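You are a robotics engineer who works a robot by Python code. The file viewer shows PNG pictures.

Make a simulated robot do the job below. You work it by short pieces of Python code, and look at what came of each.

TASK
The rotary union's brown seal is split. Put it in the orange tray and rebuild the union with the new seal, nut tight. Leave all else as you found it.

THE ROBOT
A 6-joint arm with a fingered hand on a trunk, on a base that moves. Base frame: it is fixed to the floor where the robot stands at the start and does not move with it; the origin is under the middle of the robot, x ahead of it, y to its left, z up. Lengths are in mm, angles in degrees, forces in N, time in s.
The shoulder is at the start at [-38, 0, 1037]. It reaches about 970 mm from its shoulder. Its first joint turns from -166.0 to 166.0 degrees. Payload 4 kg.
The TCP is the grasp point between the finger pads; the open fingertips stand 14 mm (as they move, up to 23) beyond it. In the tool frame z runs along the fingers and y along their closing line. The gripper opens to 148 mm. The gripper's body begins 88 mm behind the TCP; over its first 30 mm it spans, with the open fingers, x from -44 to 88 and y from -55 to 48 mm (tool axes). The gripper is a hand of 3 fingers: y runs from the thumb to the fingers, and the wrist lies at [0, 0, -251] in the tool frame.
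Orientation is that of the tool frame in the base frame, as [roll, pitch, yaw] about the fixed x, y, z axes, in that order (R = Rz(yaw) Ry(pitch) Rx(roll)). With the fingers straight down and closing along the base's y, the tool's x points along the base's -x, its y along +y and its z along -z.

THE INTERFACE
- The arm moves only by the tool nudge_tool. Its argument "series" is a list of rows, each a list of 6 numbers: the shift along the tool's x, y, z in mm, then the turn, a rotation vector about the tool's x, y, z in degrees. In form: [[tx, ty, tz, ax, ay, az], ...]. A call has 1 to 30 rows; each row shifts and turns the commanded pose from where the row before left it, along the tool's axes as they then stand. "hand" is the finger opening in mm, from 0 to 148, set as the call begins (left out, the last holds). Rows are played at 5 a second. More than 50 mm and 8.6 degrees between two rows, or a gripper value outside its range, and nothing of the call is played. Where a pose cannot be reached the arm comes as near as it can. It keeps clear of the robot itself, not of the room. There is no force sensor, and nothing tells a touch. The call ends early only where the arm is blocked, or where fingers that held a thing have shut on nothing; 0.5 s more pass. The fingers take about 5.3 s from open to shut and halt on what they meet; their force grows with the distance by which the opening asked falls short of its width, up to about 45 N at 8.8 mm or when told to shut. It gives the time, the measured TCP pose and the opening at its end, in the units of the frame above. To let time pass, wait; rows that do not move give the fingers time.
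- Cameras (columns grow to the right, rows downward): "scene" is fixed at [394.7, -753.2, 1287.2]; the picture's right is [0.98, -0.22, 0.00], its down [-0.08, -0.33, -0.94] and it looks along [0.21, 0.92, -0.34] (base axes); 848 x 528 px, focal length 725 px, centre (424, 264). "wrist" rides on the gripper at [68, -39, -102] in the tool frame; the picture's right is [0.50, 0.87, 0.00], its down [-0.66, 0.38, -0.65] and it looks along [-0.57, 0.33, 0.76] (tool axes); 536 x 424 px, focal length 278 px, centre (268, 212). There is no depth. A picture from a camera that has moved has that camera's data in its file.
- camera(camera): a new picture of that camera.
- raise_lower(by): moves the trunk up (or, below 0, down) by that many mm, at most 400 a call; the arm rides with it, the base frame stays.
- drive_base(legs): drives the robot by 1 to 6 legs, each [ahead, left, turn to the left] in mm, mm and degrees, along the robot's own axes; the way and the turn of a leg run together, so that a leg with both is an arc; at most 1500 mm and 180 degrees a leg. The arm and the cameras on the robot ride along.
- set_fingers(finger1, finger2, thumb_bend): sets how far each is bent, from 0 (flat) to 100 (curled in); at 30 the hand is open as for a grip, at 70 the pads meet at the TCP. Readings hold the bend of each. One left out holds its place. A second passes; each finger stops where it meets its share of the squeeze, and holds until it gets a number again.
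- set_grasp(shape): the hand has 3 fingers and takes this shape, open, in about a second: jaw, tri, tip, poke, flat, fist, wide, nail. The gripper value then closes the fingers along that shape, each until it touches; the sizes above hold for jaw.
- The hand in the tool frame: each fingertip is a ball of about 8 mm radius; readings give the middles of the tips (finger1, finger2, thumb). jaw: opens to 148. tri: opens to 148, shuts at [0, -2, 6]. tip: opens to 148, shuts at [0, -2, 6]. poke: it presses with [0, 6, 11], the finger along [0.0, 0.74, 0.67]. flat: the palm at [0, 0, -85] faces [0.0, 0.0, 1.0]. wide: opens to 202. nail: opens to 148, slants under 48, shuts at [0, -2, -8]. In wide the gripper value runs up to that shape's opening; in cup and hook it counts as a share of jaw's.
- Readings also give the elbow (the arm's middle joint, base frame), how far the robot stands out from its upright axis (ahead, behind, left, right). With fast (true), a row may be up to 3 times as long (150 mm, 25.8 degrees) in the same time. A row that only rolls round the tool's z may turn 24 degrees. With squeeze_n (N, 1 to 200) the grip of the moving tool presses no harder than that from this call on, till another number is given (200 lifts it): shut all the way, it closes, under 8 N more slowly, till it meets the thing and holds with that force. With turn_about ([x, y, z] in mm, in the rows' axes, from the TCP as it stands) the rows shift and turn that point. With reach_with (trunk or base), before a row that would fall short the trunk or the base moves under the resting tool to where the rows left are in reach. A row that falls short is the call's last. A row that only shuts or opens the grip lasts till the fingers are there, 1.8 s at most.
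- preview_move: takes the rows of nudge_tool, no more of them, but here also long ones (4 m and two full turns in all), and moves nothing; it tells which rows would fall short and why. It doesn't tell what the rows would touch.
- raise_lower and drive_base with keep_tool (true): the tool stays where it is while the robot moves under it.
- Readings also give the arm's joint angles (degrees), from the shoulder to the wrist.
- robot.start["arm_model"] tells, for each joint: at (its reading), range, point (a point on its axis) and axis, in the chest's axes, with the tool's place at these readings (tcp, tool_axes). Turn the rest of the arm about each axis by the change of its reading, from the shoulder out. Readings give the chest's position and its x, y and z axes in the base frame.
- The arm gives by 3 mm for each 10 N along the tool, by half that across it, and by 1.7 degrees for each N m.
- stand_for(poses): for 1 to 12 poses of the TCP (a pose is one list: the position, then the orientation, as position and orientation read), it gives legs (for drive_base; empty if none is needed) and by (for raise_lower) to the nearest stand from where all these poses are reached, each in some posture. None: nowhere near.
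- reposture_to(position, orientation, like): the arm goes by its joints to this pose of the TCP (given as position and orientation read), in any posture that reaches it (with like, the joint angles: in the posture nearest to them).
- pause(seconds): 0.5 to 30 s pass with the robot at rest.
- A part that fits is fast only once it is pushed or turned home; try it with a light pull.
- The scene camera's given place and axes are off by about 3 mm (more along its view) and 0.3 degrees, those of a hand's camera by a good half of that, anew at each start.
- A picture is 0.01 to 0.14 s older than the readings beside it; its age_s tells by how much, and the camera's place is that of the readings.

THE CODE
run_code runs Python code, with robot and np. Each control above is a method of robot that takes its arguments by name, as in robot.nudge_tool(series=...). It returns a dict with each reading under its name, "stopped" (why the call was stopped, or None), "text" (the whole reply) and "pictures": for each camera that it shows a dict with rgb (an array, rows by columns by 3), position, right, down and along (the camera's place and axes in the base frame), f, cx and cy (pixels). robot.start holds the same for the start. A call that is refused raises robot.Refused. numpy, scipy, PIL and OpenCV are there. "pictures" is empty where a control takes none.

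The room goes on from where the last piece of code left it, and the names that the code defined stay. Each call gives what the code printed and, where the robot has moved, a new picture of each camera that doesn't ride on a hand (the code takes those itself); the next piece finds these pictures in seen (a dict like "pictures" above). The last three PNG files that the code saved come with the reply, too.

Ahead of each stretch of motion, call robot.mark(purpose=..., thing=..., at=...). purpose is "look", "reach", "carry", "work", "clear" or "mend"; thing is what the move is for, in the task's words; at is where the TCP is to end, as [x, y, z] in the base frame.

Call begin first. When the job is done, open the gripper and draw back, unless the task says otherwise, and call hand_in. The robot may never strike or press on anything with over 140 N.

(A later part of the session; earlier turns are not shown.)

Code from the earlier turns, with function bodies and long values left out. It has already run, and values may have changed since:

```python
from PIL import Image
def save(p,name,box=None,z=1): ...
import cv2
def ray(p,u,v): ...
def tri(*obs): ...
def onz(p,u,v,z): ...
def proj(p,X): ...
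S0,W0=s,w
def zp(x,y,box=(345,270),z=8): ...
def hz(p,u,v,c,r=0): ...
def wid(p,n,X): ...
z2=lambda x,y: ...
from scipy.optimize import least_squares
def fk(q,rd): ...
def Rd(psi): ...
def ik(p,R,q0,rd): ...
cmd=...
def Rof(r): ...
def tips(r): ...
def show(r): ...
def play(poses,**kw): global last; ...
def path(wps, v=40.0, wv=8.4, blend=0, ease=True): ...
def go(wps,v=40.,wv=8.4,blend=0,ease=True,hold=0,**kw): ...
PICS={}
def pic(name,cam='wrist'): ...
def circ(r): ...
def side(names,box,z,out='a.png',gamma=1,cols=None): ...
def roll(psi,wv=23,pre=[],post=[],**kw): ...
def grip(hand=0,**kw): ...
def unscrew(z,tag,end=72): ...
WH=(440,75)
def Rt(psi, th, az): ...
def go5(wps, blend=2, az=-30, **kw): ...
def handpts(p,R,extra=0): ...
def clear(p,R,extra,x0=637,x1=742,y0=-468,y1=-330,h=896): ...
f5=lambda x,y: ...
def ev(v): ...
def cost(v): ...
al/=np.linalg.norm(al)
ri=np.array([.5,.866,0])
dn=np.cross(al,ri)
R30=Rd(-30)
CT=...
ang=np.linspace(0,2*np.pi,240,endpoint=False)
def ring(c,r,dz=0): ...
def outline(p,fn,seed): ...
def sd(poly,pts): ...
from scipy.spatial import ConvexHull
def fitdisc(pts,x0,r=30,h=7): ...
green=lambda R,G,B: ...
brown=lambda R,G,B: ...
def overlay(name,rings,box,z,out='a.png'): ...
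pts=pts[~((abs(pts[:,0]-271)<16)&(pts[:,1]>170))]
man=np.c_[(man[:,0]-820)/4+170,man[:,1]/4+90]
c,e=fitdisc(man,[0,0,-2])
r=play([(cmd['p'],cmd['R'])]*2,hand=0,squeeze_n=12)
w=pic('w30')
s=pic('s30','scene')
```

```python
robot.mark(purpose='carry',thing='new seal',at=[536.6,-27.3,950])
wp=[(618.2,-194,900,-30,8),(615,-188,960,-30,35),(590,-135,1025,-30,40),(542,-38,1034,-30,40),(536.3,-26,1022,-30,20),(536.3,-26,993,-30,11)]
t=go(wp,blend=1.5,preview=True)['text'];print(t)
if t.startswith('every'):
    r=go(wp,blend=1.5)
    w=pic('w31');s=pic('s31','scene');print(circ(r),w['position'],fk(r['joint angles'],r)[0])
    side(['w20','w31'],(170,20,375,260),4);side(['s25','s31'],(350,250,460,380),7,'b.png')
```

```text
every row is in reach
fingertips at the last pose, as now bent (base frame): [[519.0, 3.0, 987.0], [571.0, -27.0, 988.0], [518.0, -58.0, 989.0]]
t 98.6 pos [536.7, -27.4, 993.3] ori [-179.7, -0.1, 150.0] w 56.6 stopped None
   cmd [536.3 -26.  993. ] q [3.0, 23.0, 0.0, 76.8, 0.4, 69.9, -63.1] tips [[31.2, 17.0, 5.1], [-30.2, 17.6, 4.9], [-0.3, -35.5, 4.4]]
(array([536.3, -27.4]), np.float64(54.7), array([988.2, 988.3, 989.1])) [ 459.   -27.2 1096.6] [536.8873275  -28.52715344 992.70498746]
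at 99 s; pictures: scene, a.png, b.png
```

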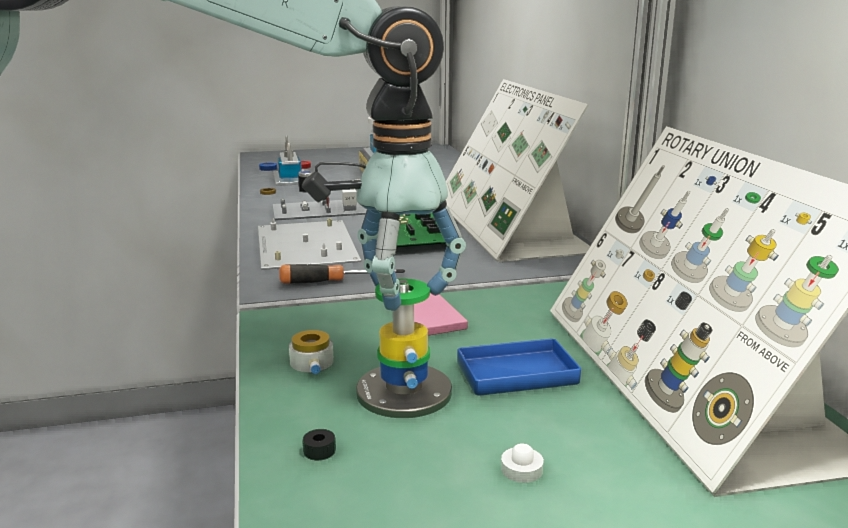

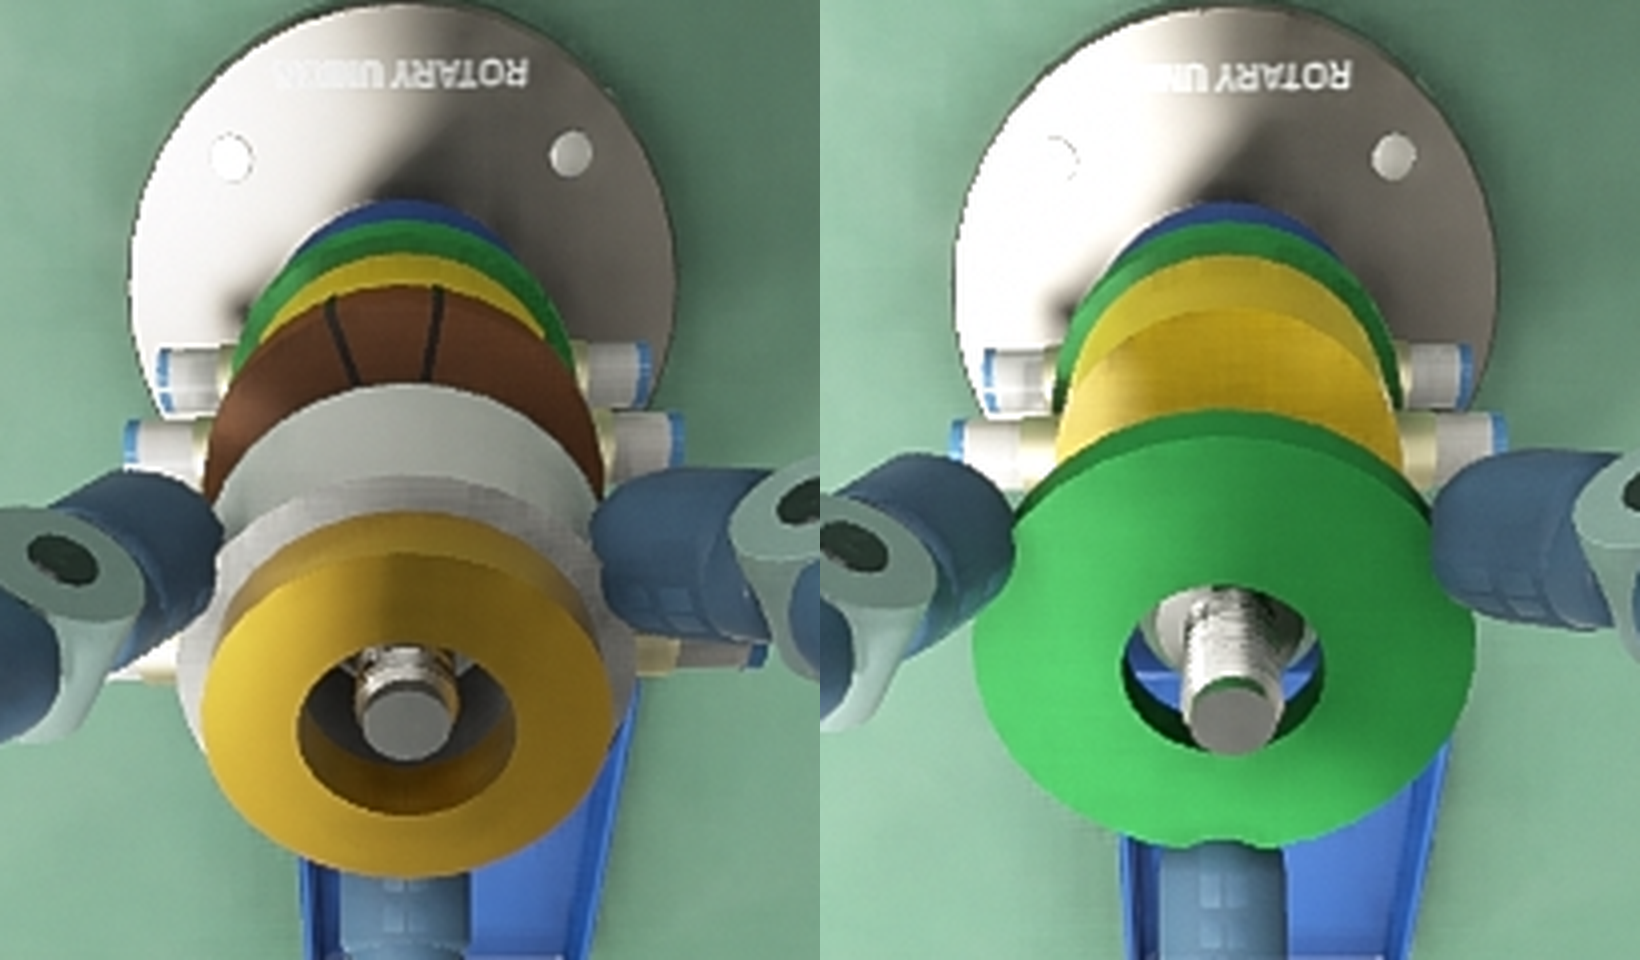

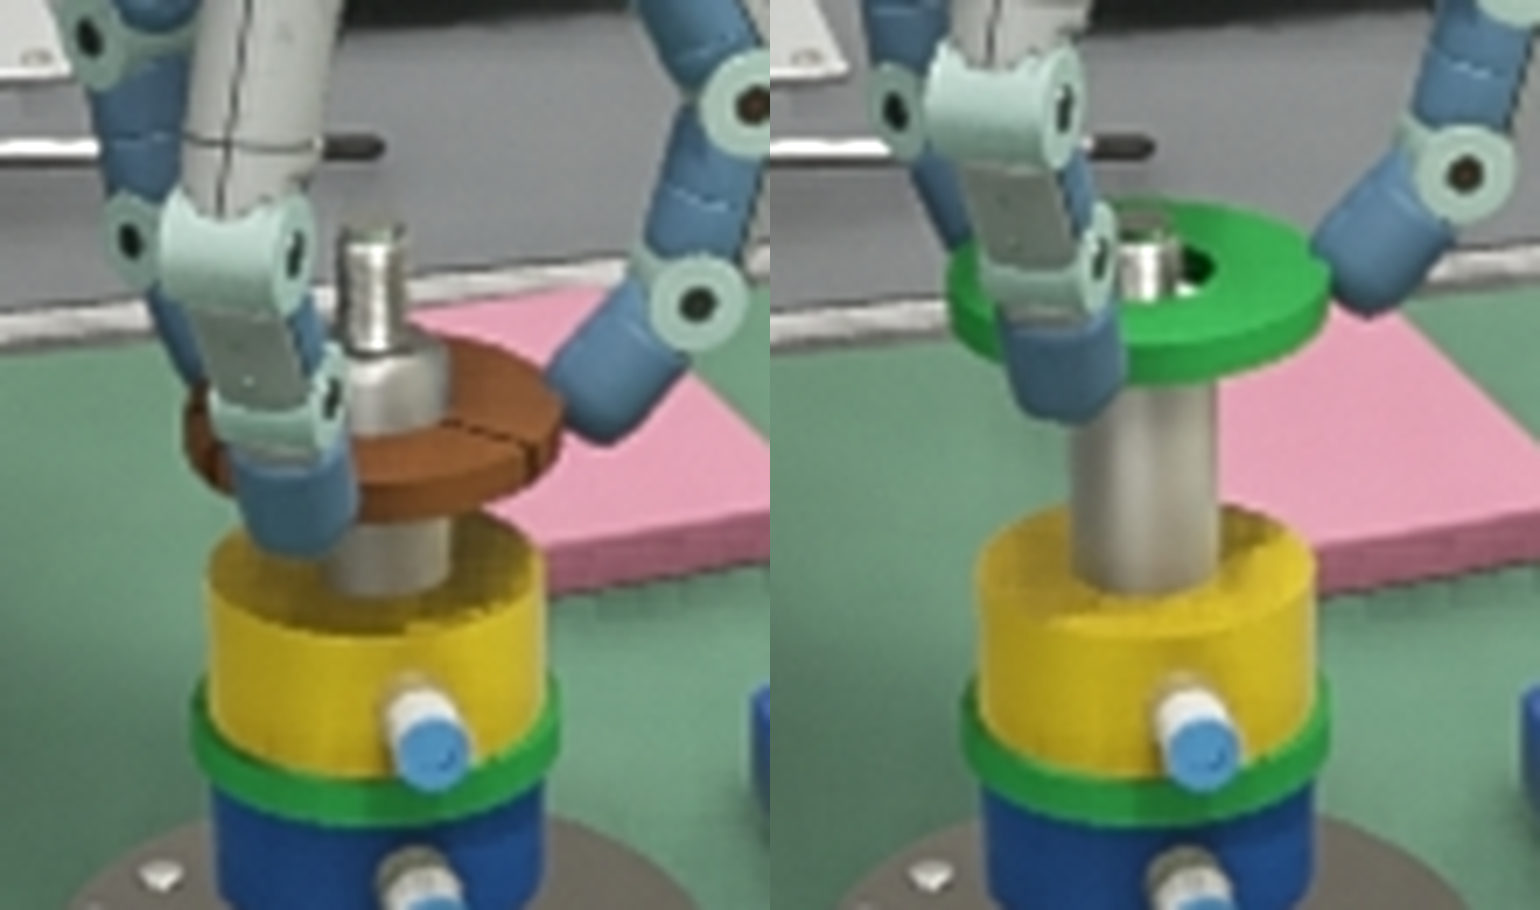

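```python
r=go([(536.4,-25.3,988,-30,4),(536.4,-25.3,972,-30,5)])
w=pic('w32');s=pic('s32','scene');print(circ(r),w['position'],fk(r['joint angles'],r)[0])
side(['w25','w32'],(170,60,375,270),4);side(['s25','s32'],(350,250,460,380),7,'b.png')
```

```text
t 100.3 pos [537.2, -26.0, 973.6] ori [-179.7, -0.1, 150.0] w 56.8 stopped None
   cmd [536.4 -25.3 972. ] q [2.8, 23.9, 0.0, 78.7, 0.4, 67.0, -62.9] tips [[31.2, 17.0, 5.1], [-30.2, 17.6, 4.9], [-0.3, -35.5, 4.4]]
(array([536.8, -26. ]), np.float64(54.7), array([968.5, 968.6, 969.4])) [ 458.   -26.4 1075.1] [537.51868837 -26.76210635 972.52997057]
at 100 s; pictures: scene, a.png, b.png
```

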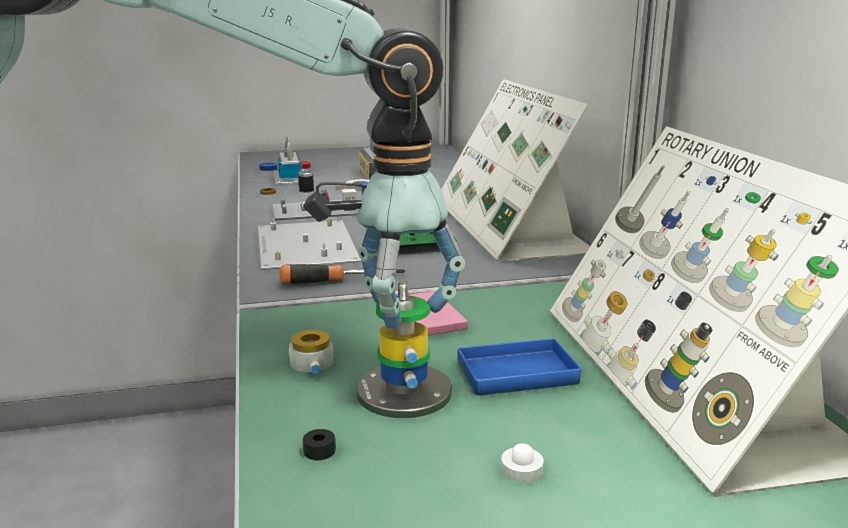

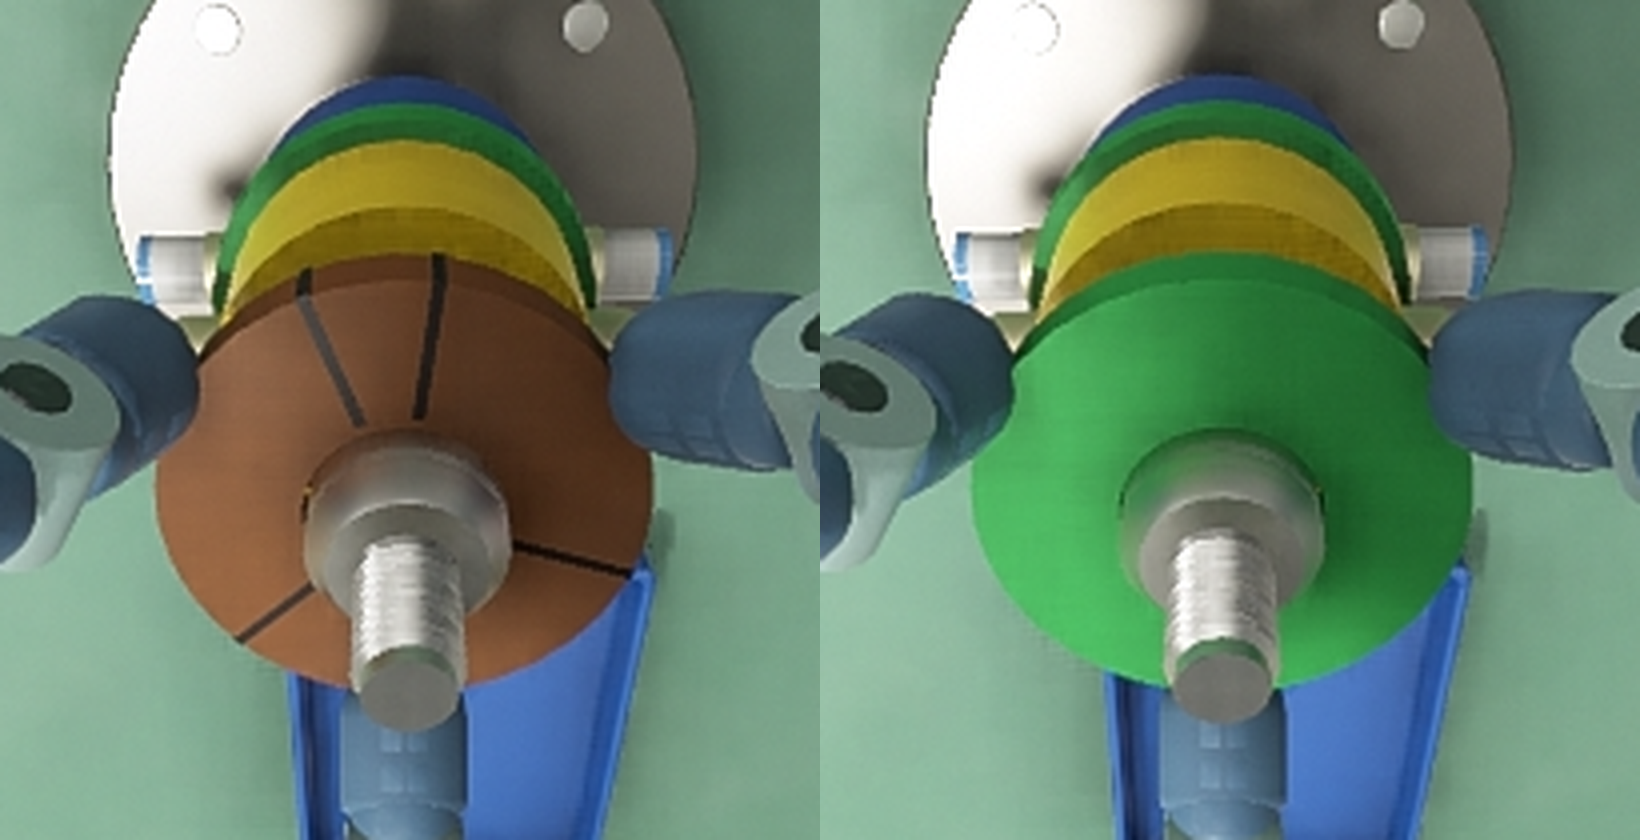

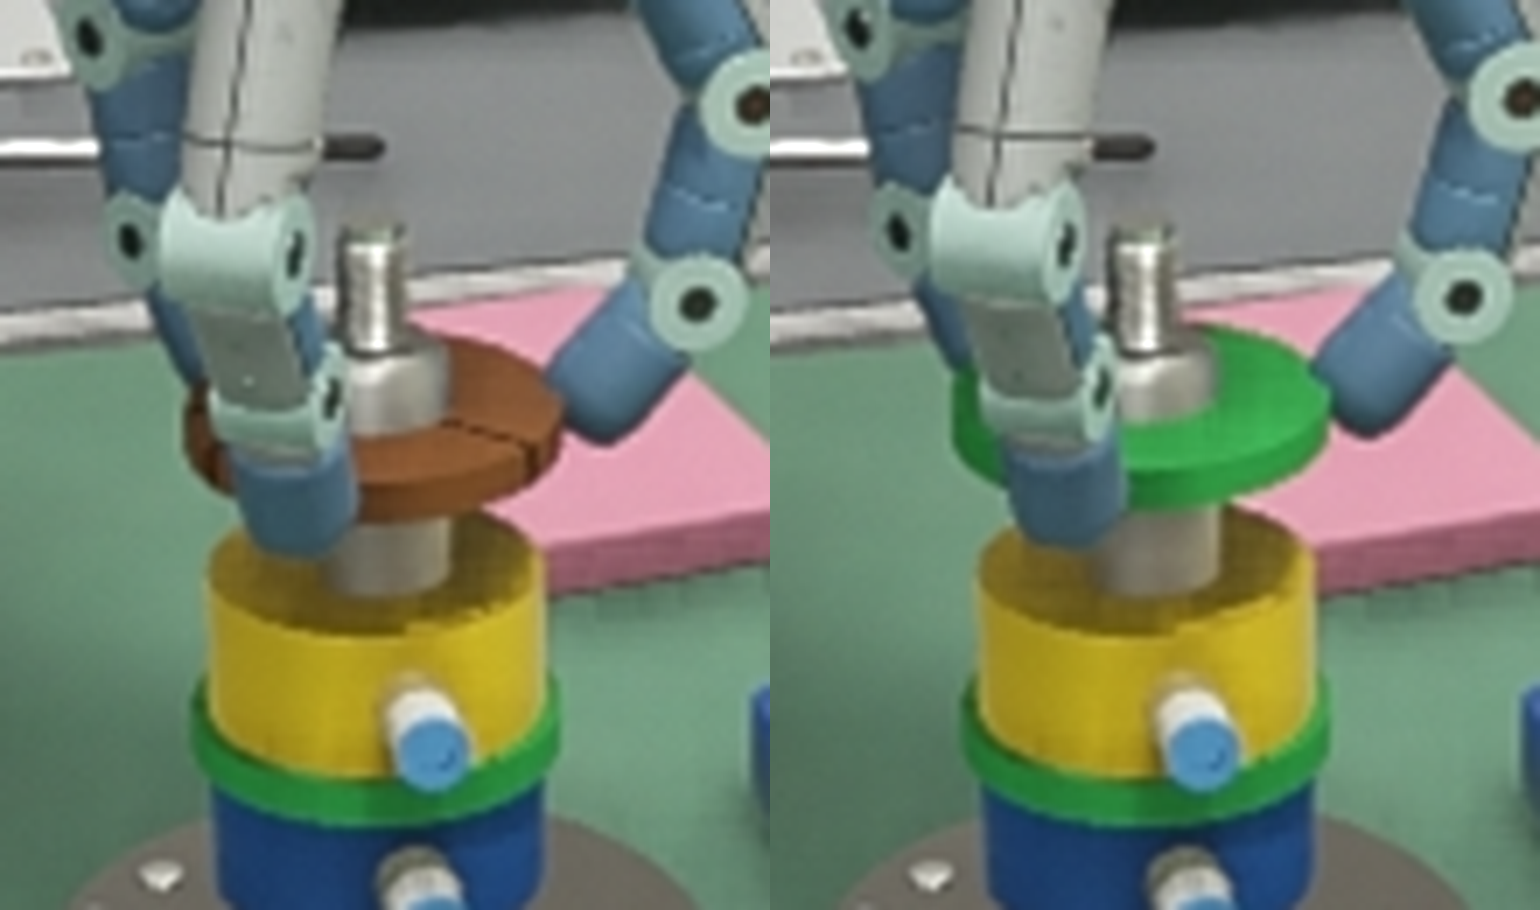

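```python
r=go([(536.4,-25.4,954,-30,8),(536.4,-25.4,948.3,-30,3.5)])
w=pic('w33');s=pic('s33','scene');print(circ(r),w['position'],fk(r['joint angles'],r)[0])
side(['w24','w33'],(170,80,375,300),4);side(['s23','s33'],(350,270,460,400),7,'b.png')
```

```text
t 101.8 pos [535.8, -27.2, 949.2] ori [-179.7, 0.0, 150.0] w 56.7 stopped None
   cmd [536.4 -25.4 948.3] q [2.8, 25.1, 0.0, 80.7, 0.4, 63.7, -63.0] tips [[29.5, 18.5, 4.9], [-30.2, 17.6, 4.9], [-0.3, -35.5, 4.4]]
(array([535.6, -27.6]), np.float64(54.2), array([944.2, 944.2, 945. ])) [ 458.2  -26.9 1051.8] [537.45004768 -26.92392702 949.24637445]
at 102 s; pictures: scene, a.png, b.png
```

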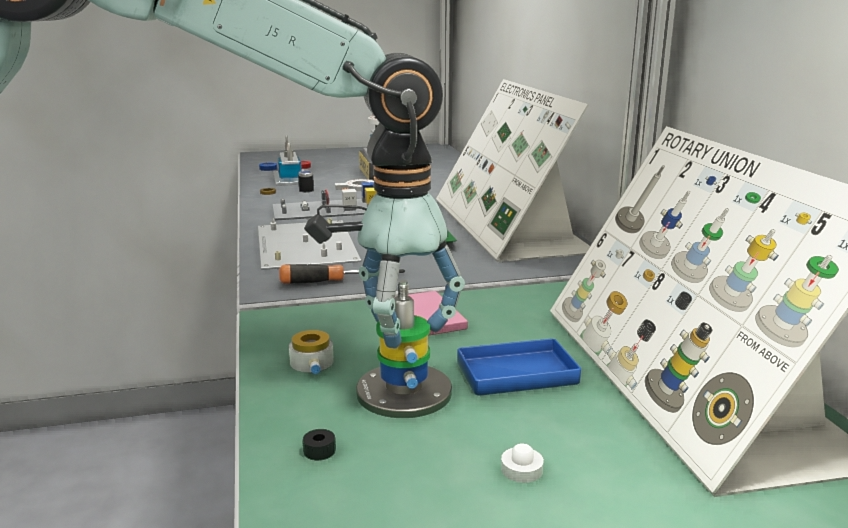

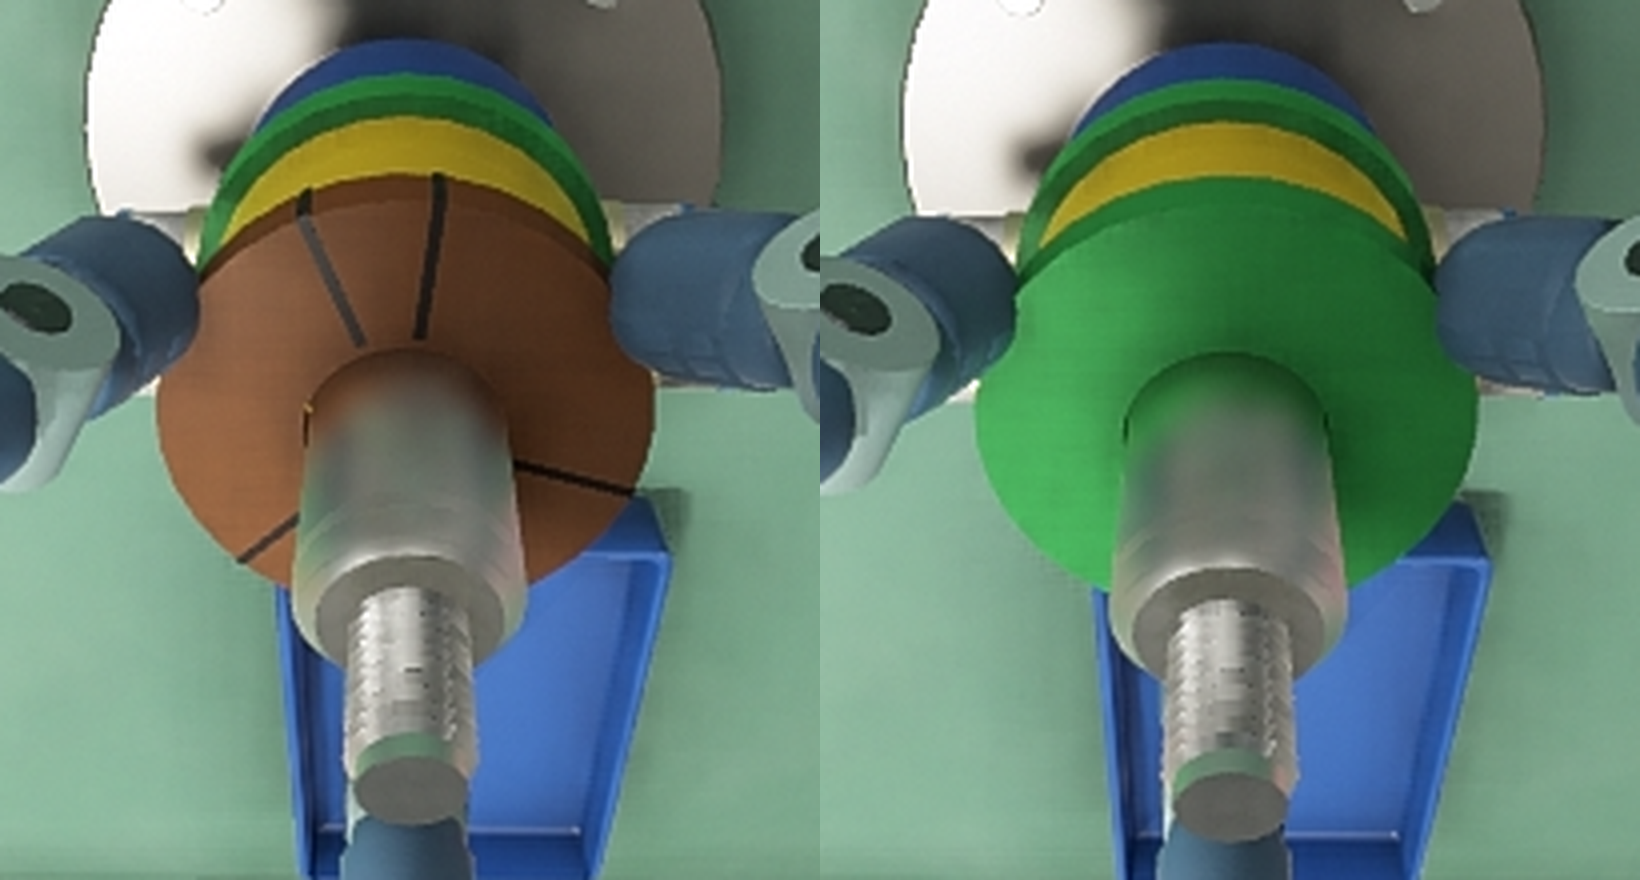

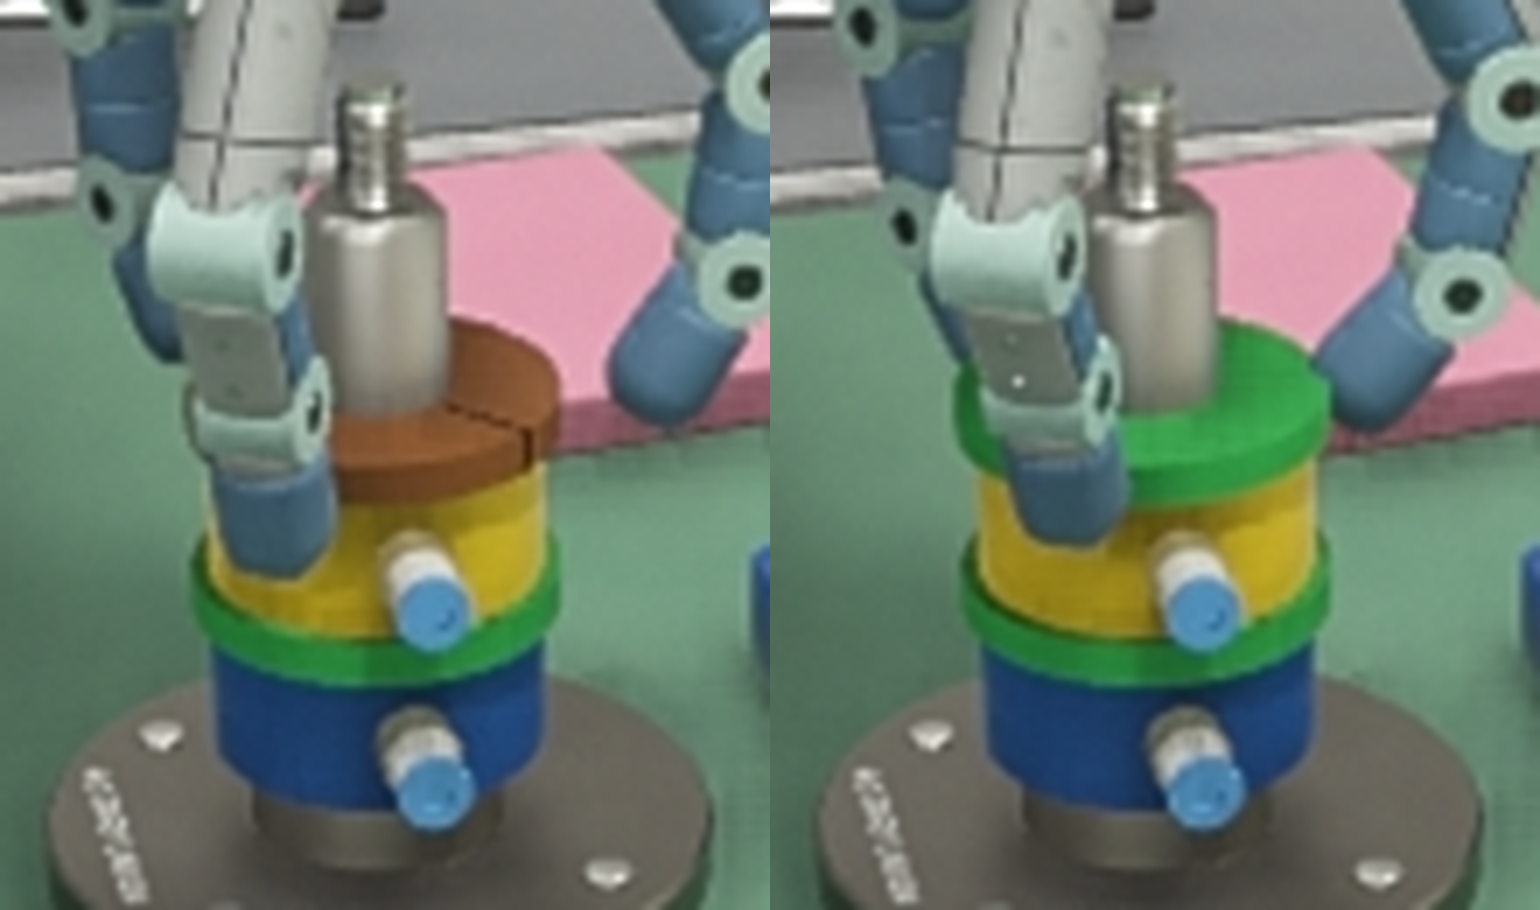

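```python
robot.mark(purpose='clear',thing='new seal',at=[536.5,-27,1025])
r=grip(hand=72)
robot.mark(purpose='reach',thing='white housing with brass washer',at=[440,74,886])
r=go([(536.4,-25.4,975,-30,22),(536.4,-25.4,1028,-30,35),(526,-15,1042,-30,40),(462,52,1032,-30,45),(*WH,985,-30,45),(*WH,910,-30,38),(439.6,74.7,885,-30,15)],blend=1.5)
w=pic('w34');s=pic('s34','scene');print(w['position'],fk(r['joint angles'],r)[0])
side(['w22','w34'],(170,90,375,280),4);save(s,'b.png',(260,260,470,420),5)
```

```text
t 102.7 pos [534.9, -27.3, 947.3] ori [-179.7, -0.1, 150.0] w 72.4 stopped None
   cmd [536.4 -25.4 948.3] q [2.8, 25.2, 0.0, 80.9, 0.4, 63.6, -63.0] tips [[38.2, 21.9, 6.4], [-38.0, 21.8, 6.0], [0.4, -44.3, 5.4]]
t 105.4 pos [439.3, 74.7, 884.3] ori [-179.7, -0.1, 150.0] w 71.4 stopped None
   cmd [439.6  74.7 885. ] q [-9.4, 17.7, 0.0, 106.3, -2.5, 45.9, -49.0] tips [[38.2, 21.9, 6.4], [-39.2, 21.9, 5.8], [0.3, -42.8, 6.2]]
[361.4  74.  987.3] [439.33048621  74.048348   883.63999661]
at 105 s; pictures: scene, a.png, b.png
```

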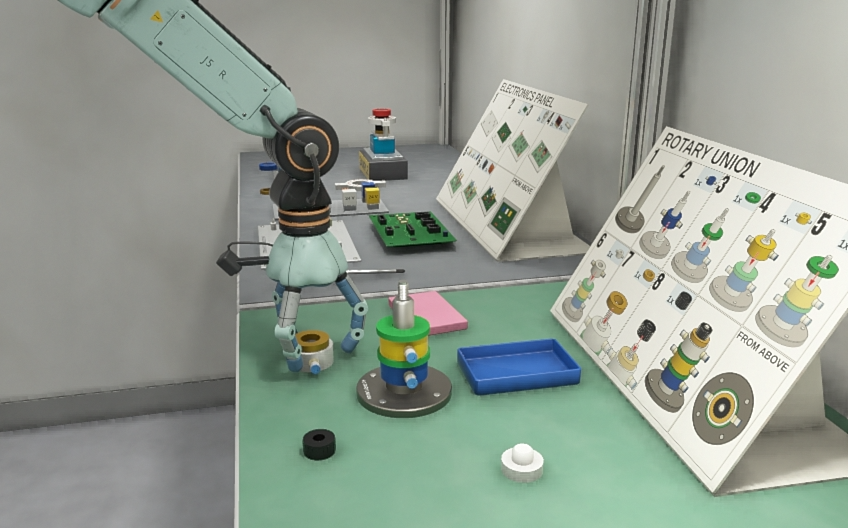

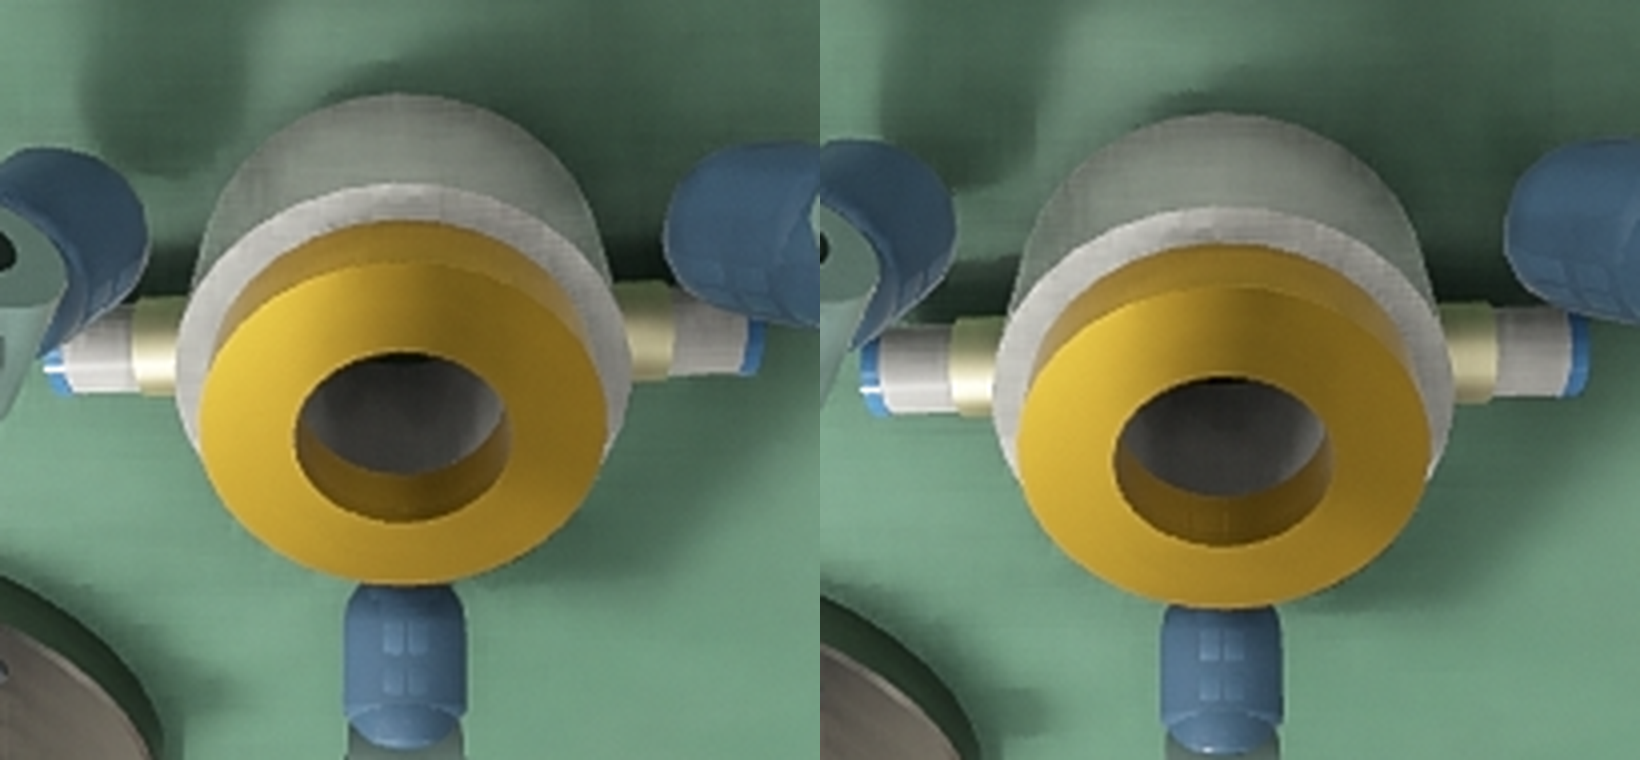

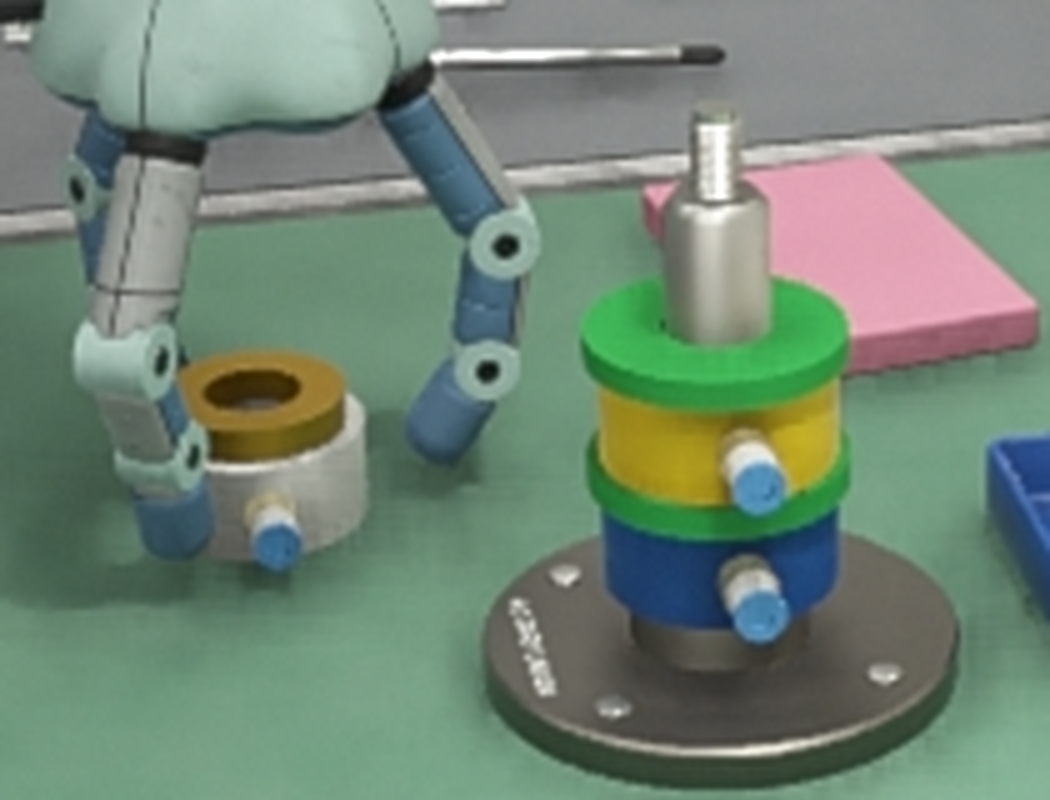

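```python
r=play([(cmd['p'],cmd['R'])]*2,hand=0,squeeze_n=20)
w=pic('w35');print(circ(r))
assert 47<r['gripper_width']<55
robot.mark(purpose='carry',thing='white housing with brass washer',at=[536.6,-27.3,969])
r=go([(439.6,74.7,900,-30,10),(*WH,990,-30,27),(462,52,1038,-30.3,28),(526,-14,1046,-31.2,28),(536.5,-25.2,1036,-31.2,18),(536.5,-25.2,1006,-31.2,11)],blend=2)
w=pic('w36');s=pic('s36','scene');print(circ(r),w['position'],fk(r['joint angles'],r)[0])
side(['w20','w36'],(170,20,375,260),4);side(['s20','s36'],(350,240,460,370),7,'b.png')
```

```text
t 107.0 pos [439.2, 74.6, 884.1] ori [-179.7, -0.1, 150.0] w 48.2 stopped None
   cmd [439.6  74.7 885. ] q [-9.4, 17.7, 0.0, 106.3, -2.6, 45.8, -49.0] tips [[27.3, 16.5, 6.2], [-26.5, 16.1, 6.6], [0.1, -32.3, 6.5]]
(array([438.4,  74.4]), np.float64(47.5), array([877.9, 877.4, 877.8]))
t 110.5 pos [535.2, -26.4, 1006.8] ori [179.9, -0.2, 149.1] w 48.3 stopped None
   cmd [ 536.5  -25.2 1006. ] q [3.1, 22.3, 0.0, 75.7, 0.7, 71.6, -62.3] tips [[26.8, 15.1, 5.1], [-26.5, 16.1, 6.6], [0.1, -32.3, 6.5]]
(array([534.8, -27.3]), np.float64(46.7), array([1001.8, 1000.1, 1000.2])) [ 457.5  -27.1 1108.6] [ 536.47564712  -28.09786081 1006.17890985]
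at 111 s; pictures: scene, a.png, b.png
```

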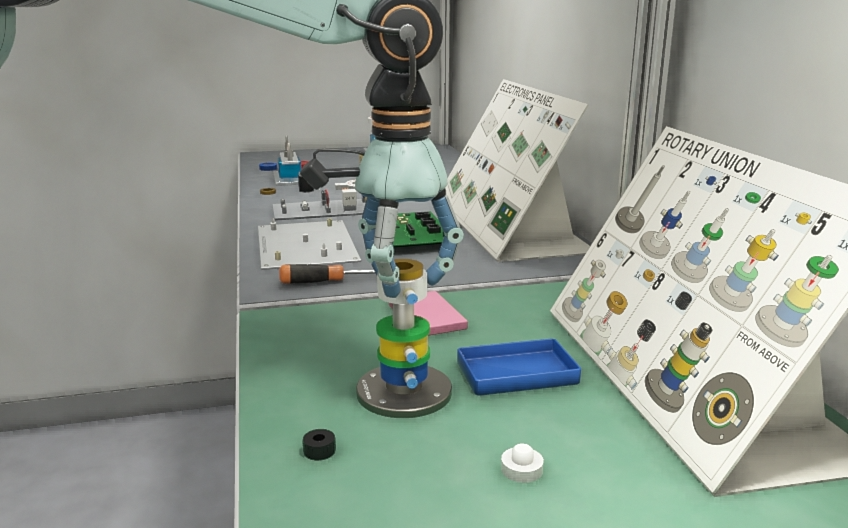

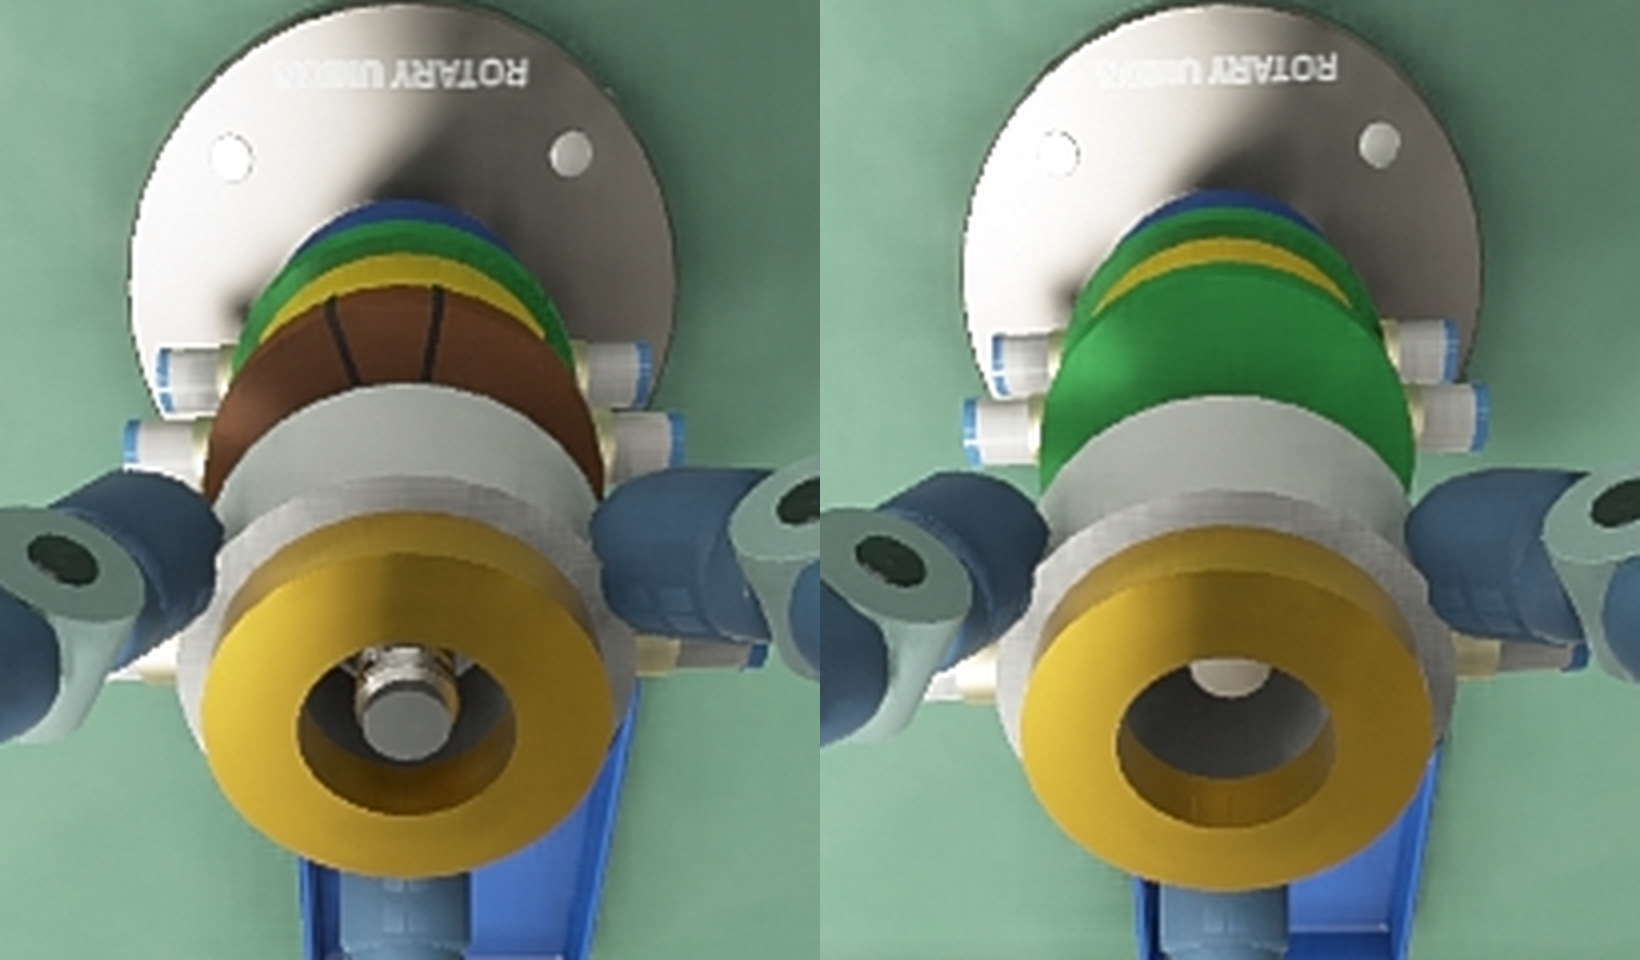

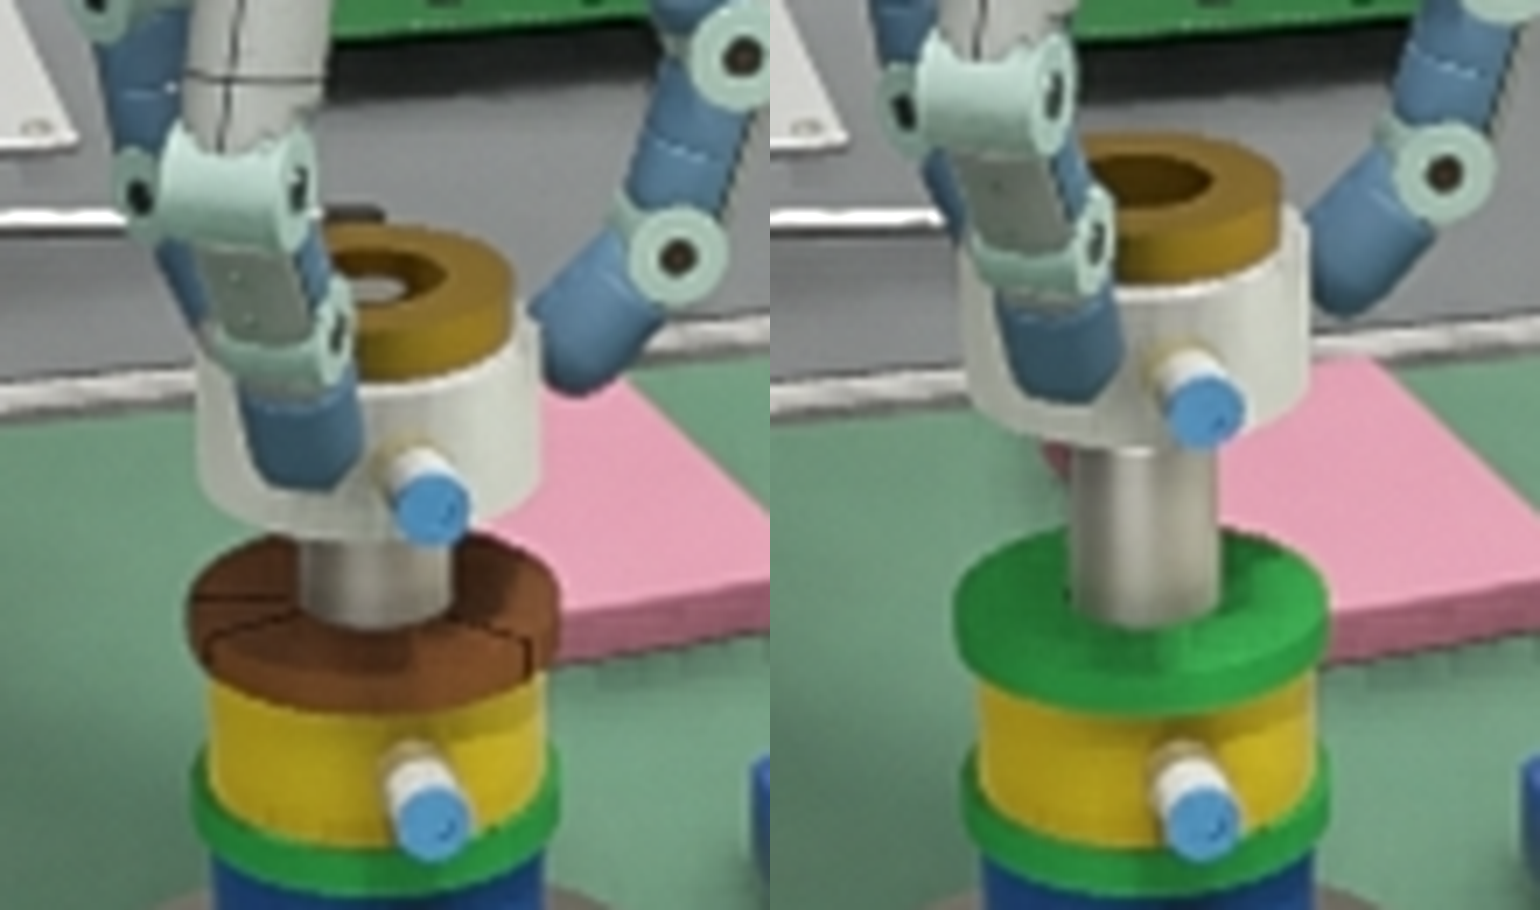

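```python
r=go([(537.4,-25.0,1003,-32.5,3),(537.4,-25.0,984,-32.5,5.5)])
w=pic('w37');s=pic('s37','scene');print(circ(r),w['position'],fk(r['joint angles'],r)[0])
side(['w20','w37'],(170,40,375,270),4);side(['s20','s37'],(350,250,460,380),7,'b.png')
```

```text
t 112.0 pos [536.0, -24.8, 984.6] ori [-179.9, -0.3, 147.6] w 48.6 stopped None
   cmd [537.4 -25.  984. ] q [2.8, 23.6, 0.0, 77.2, 0.5, 69.1, -60.5] tips [[26.8, 15.3, 4.8], [-27.5, 14.7, 5.2], [0.1, -32.3, 6.5]]
(array([535.7, -25.6]), np.float64(46.9), array([979.9, 979.2, 978.2])) [ 459.3  -24.1 1087.6] [537.41434347 -26.4449516  984.48129462]
at 112 s; pictures: scene, a.png, b.png
```

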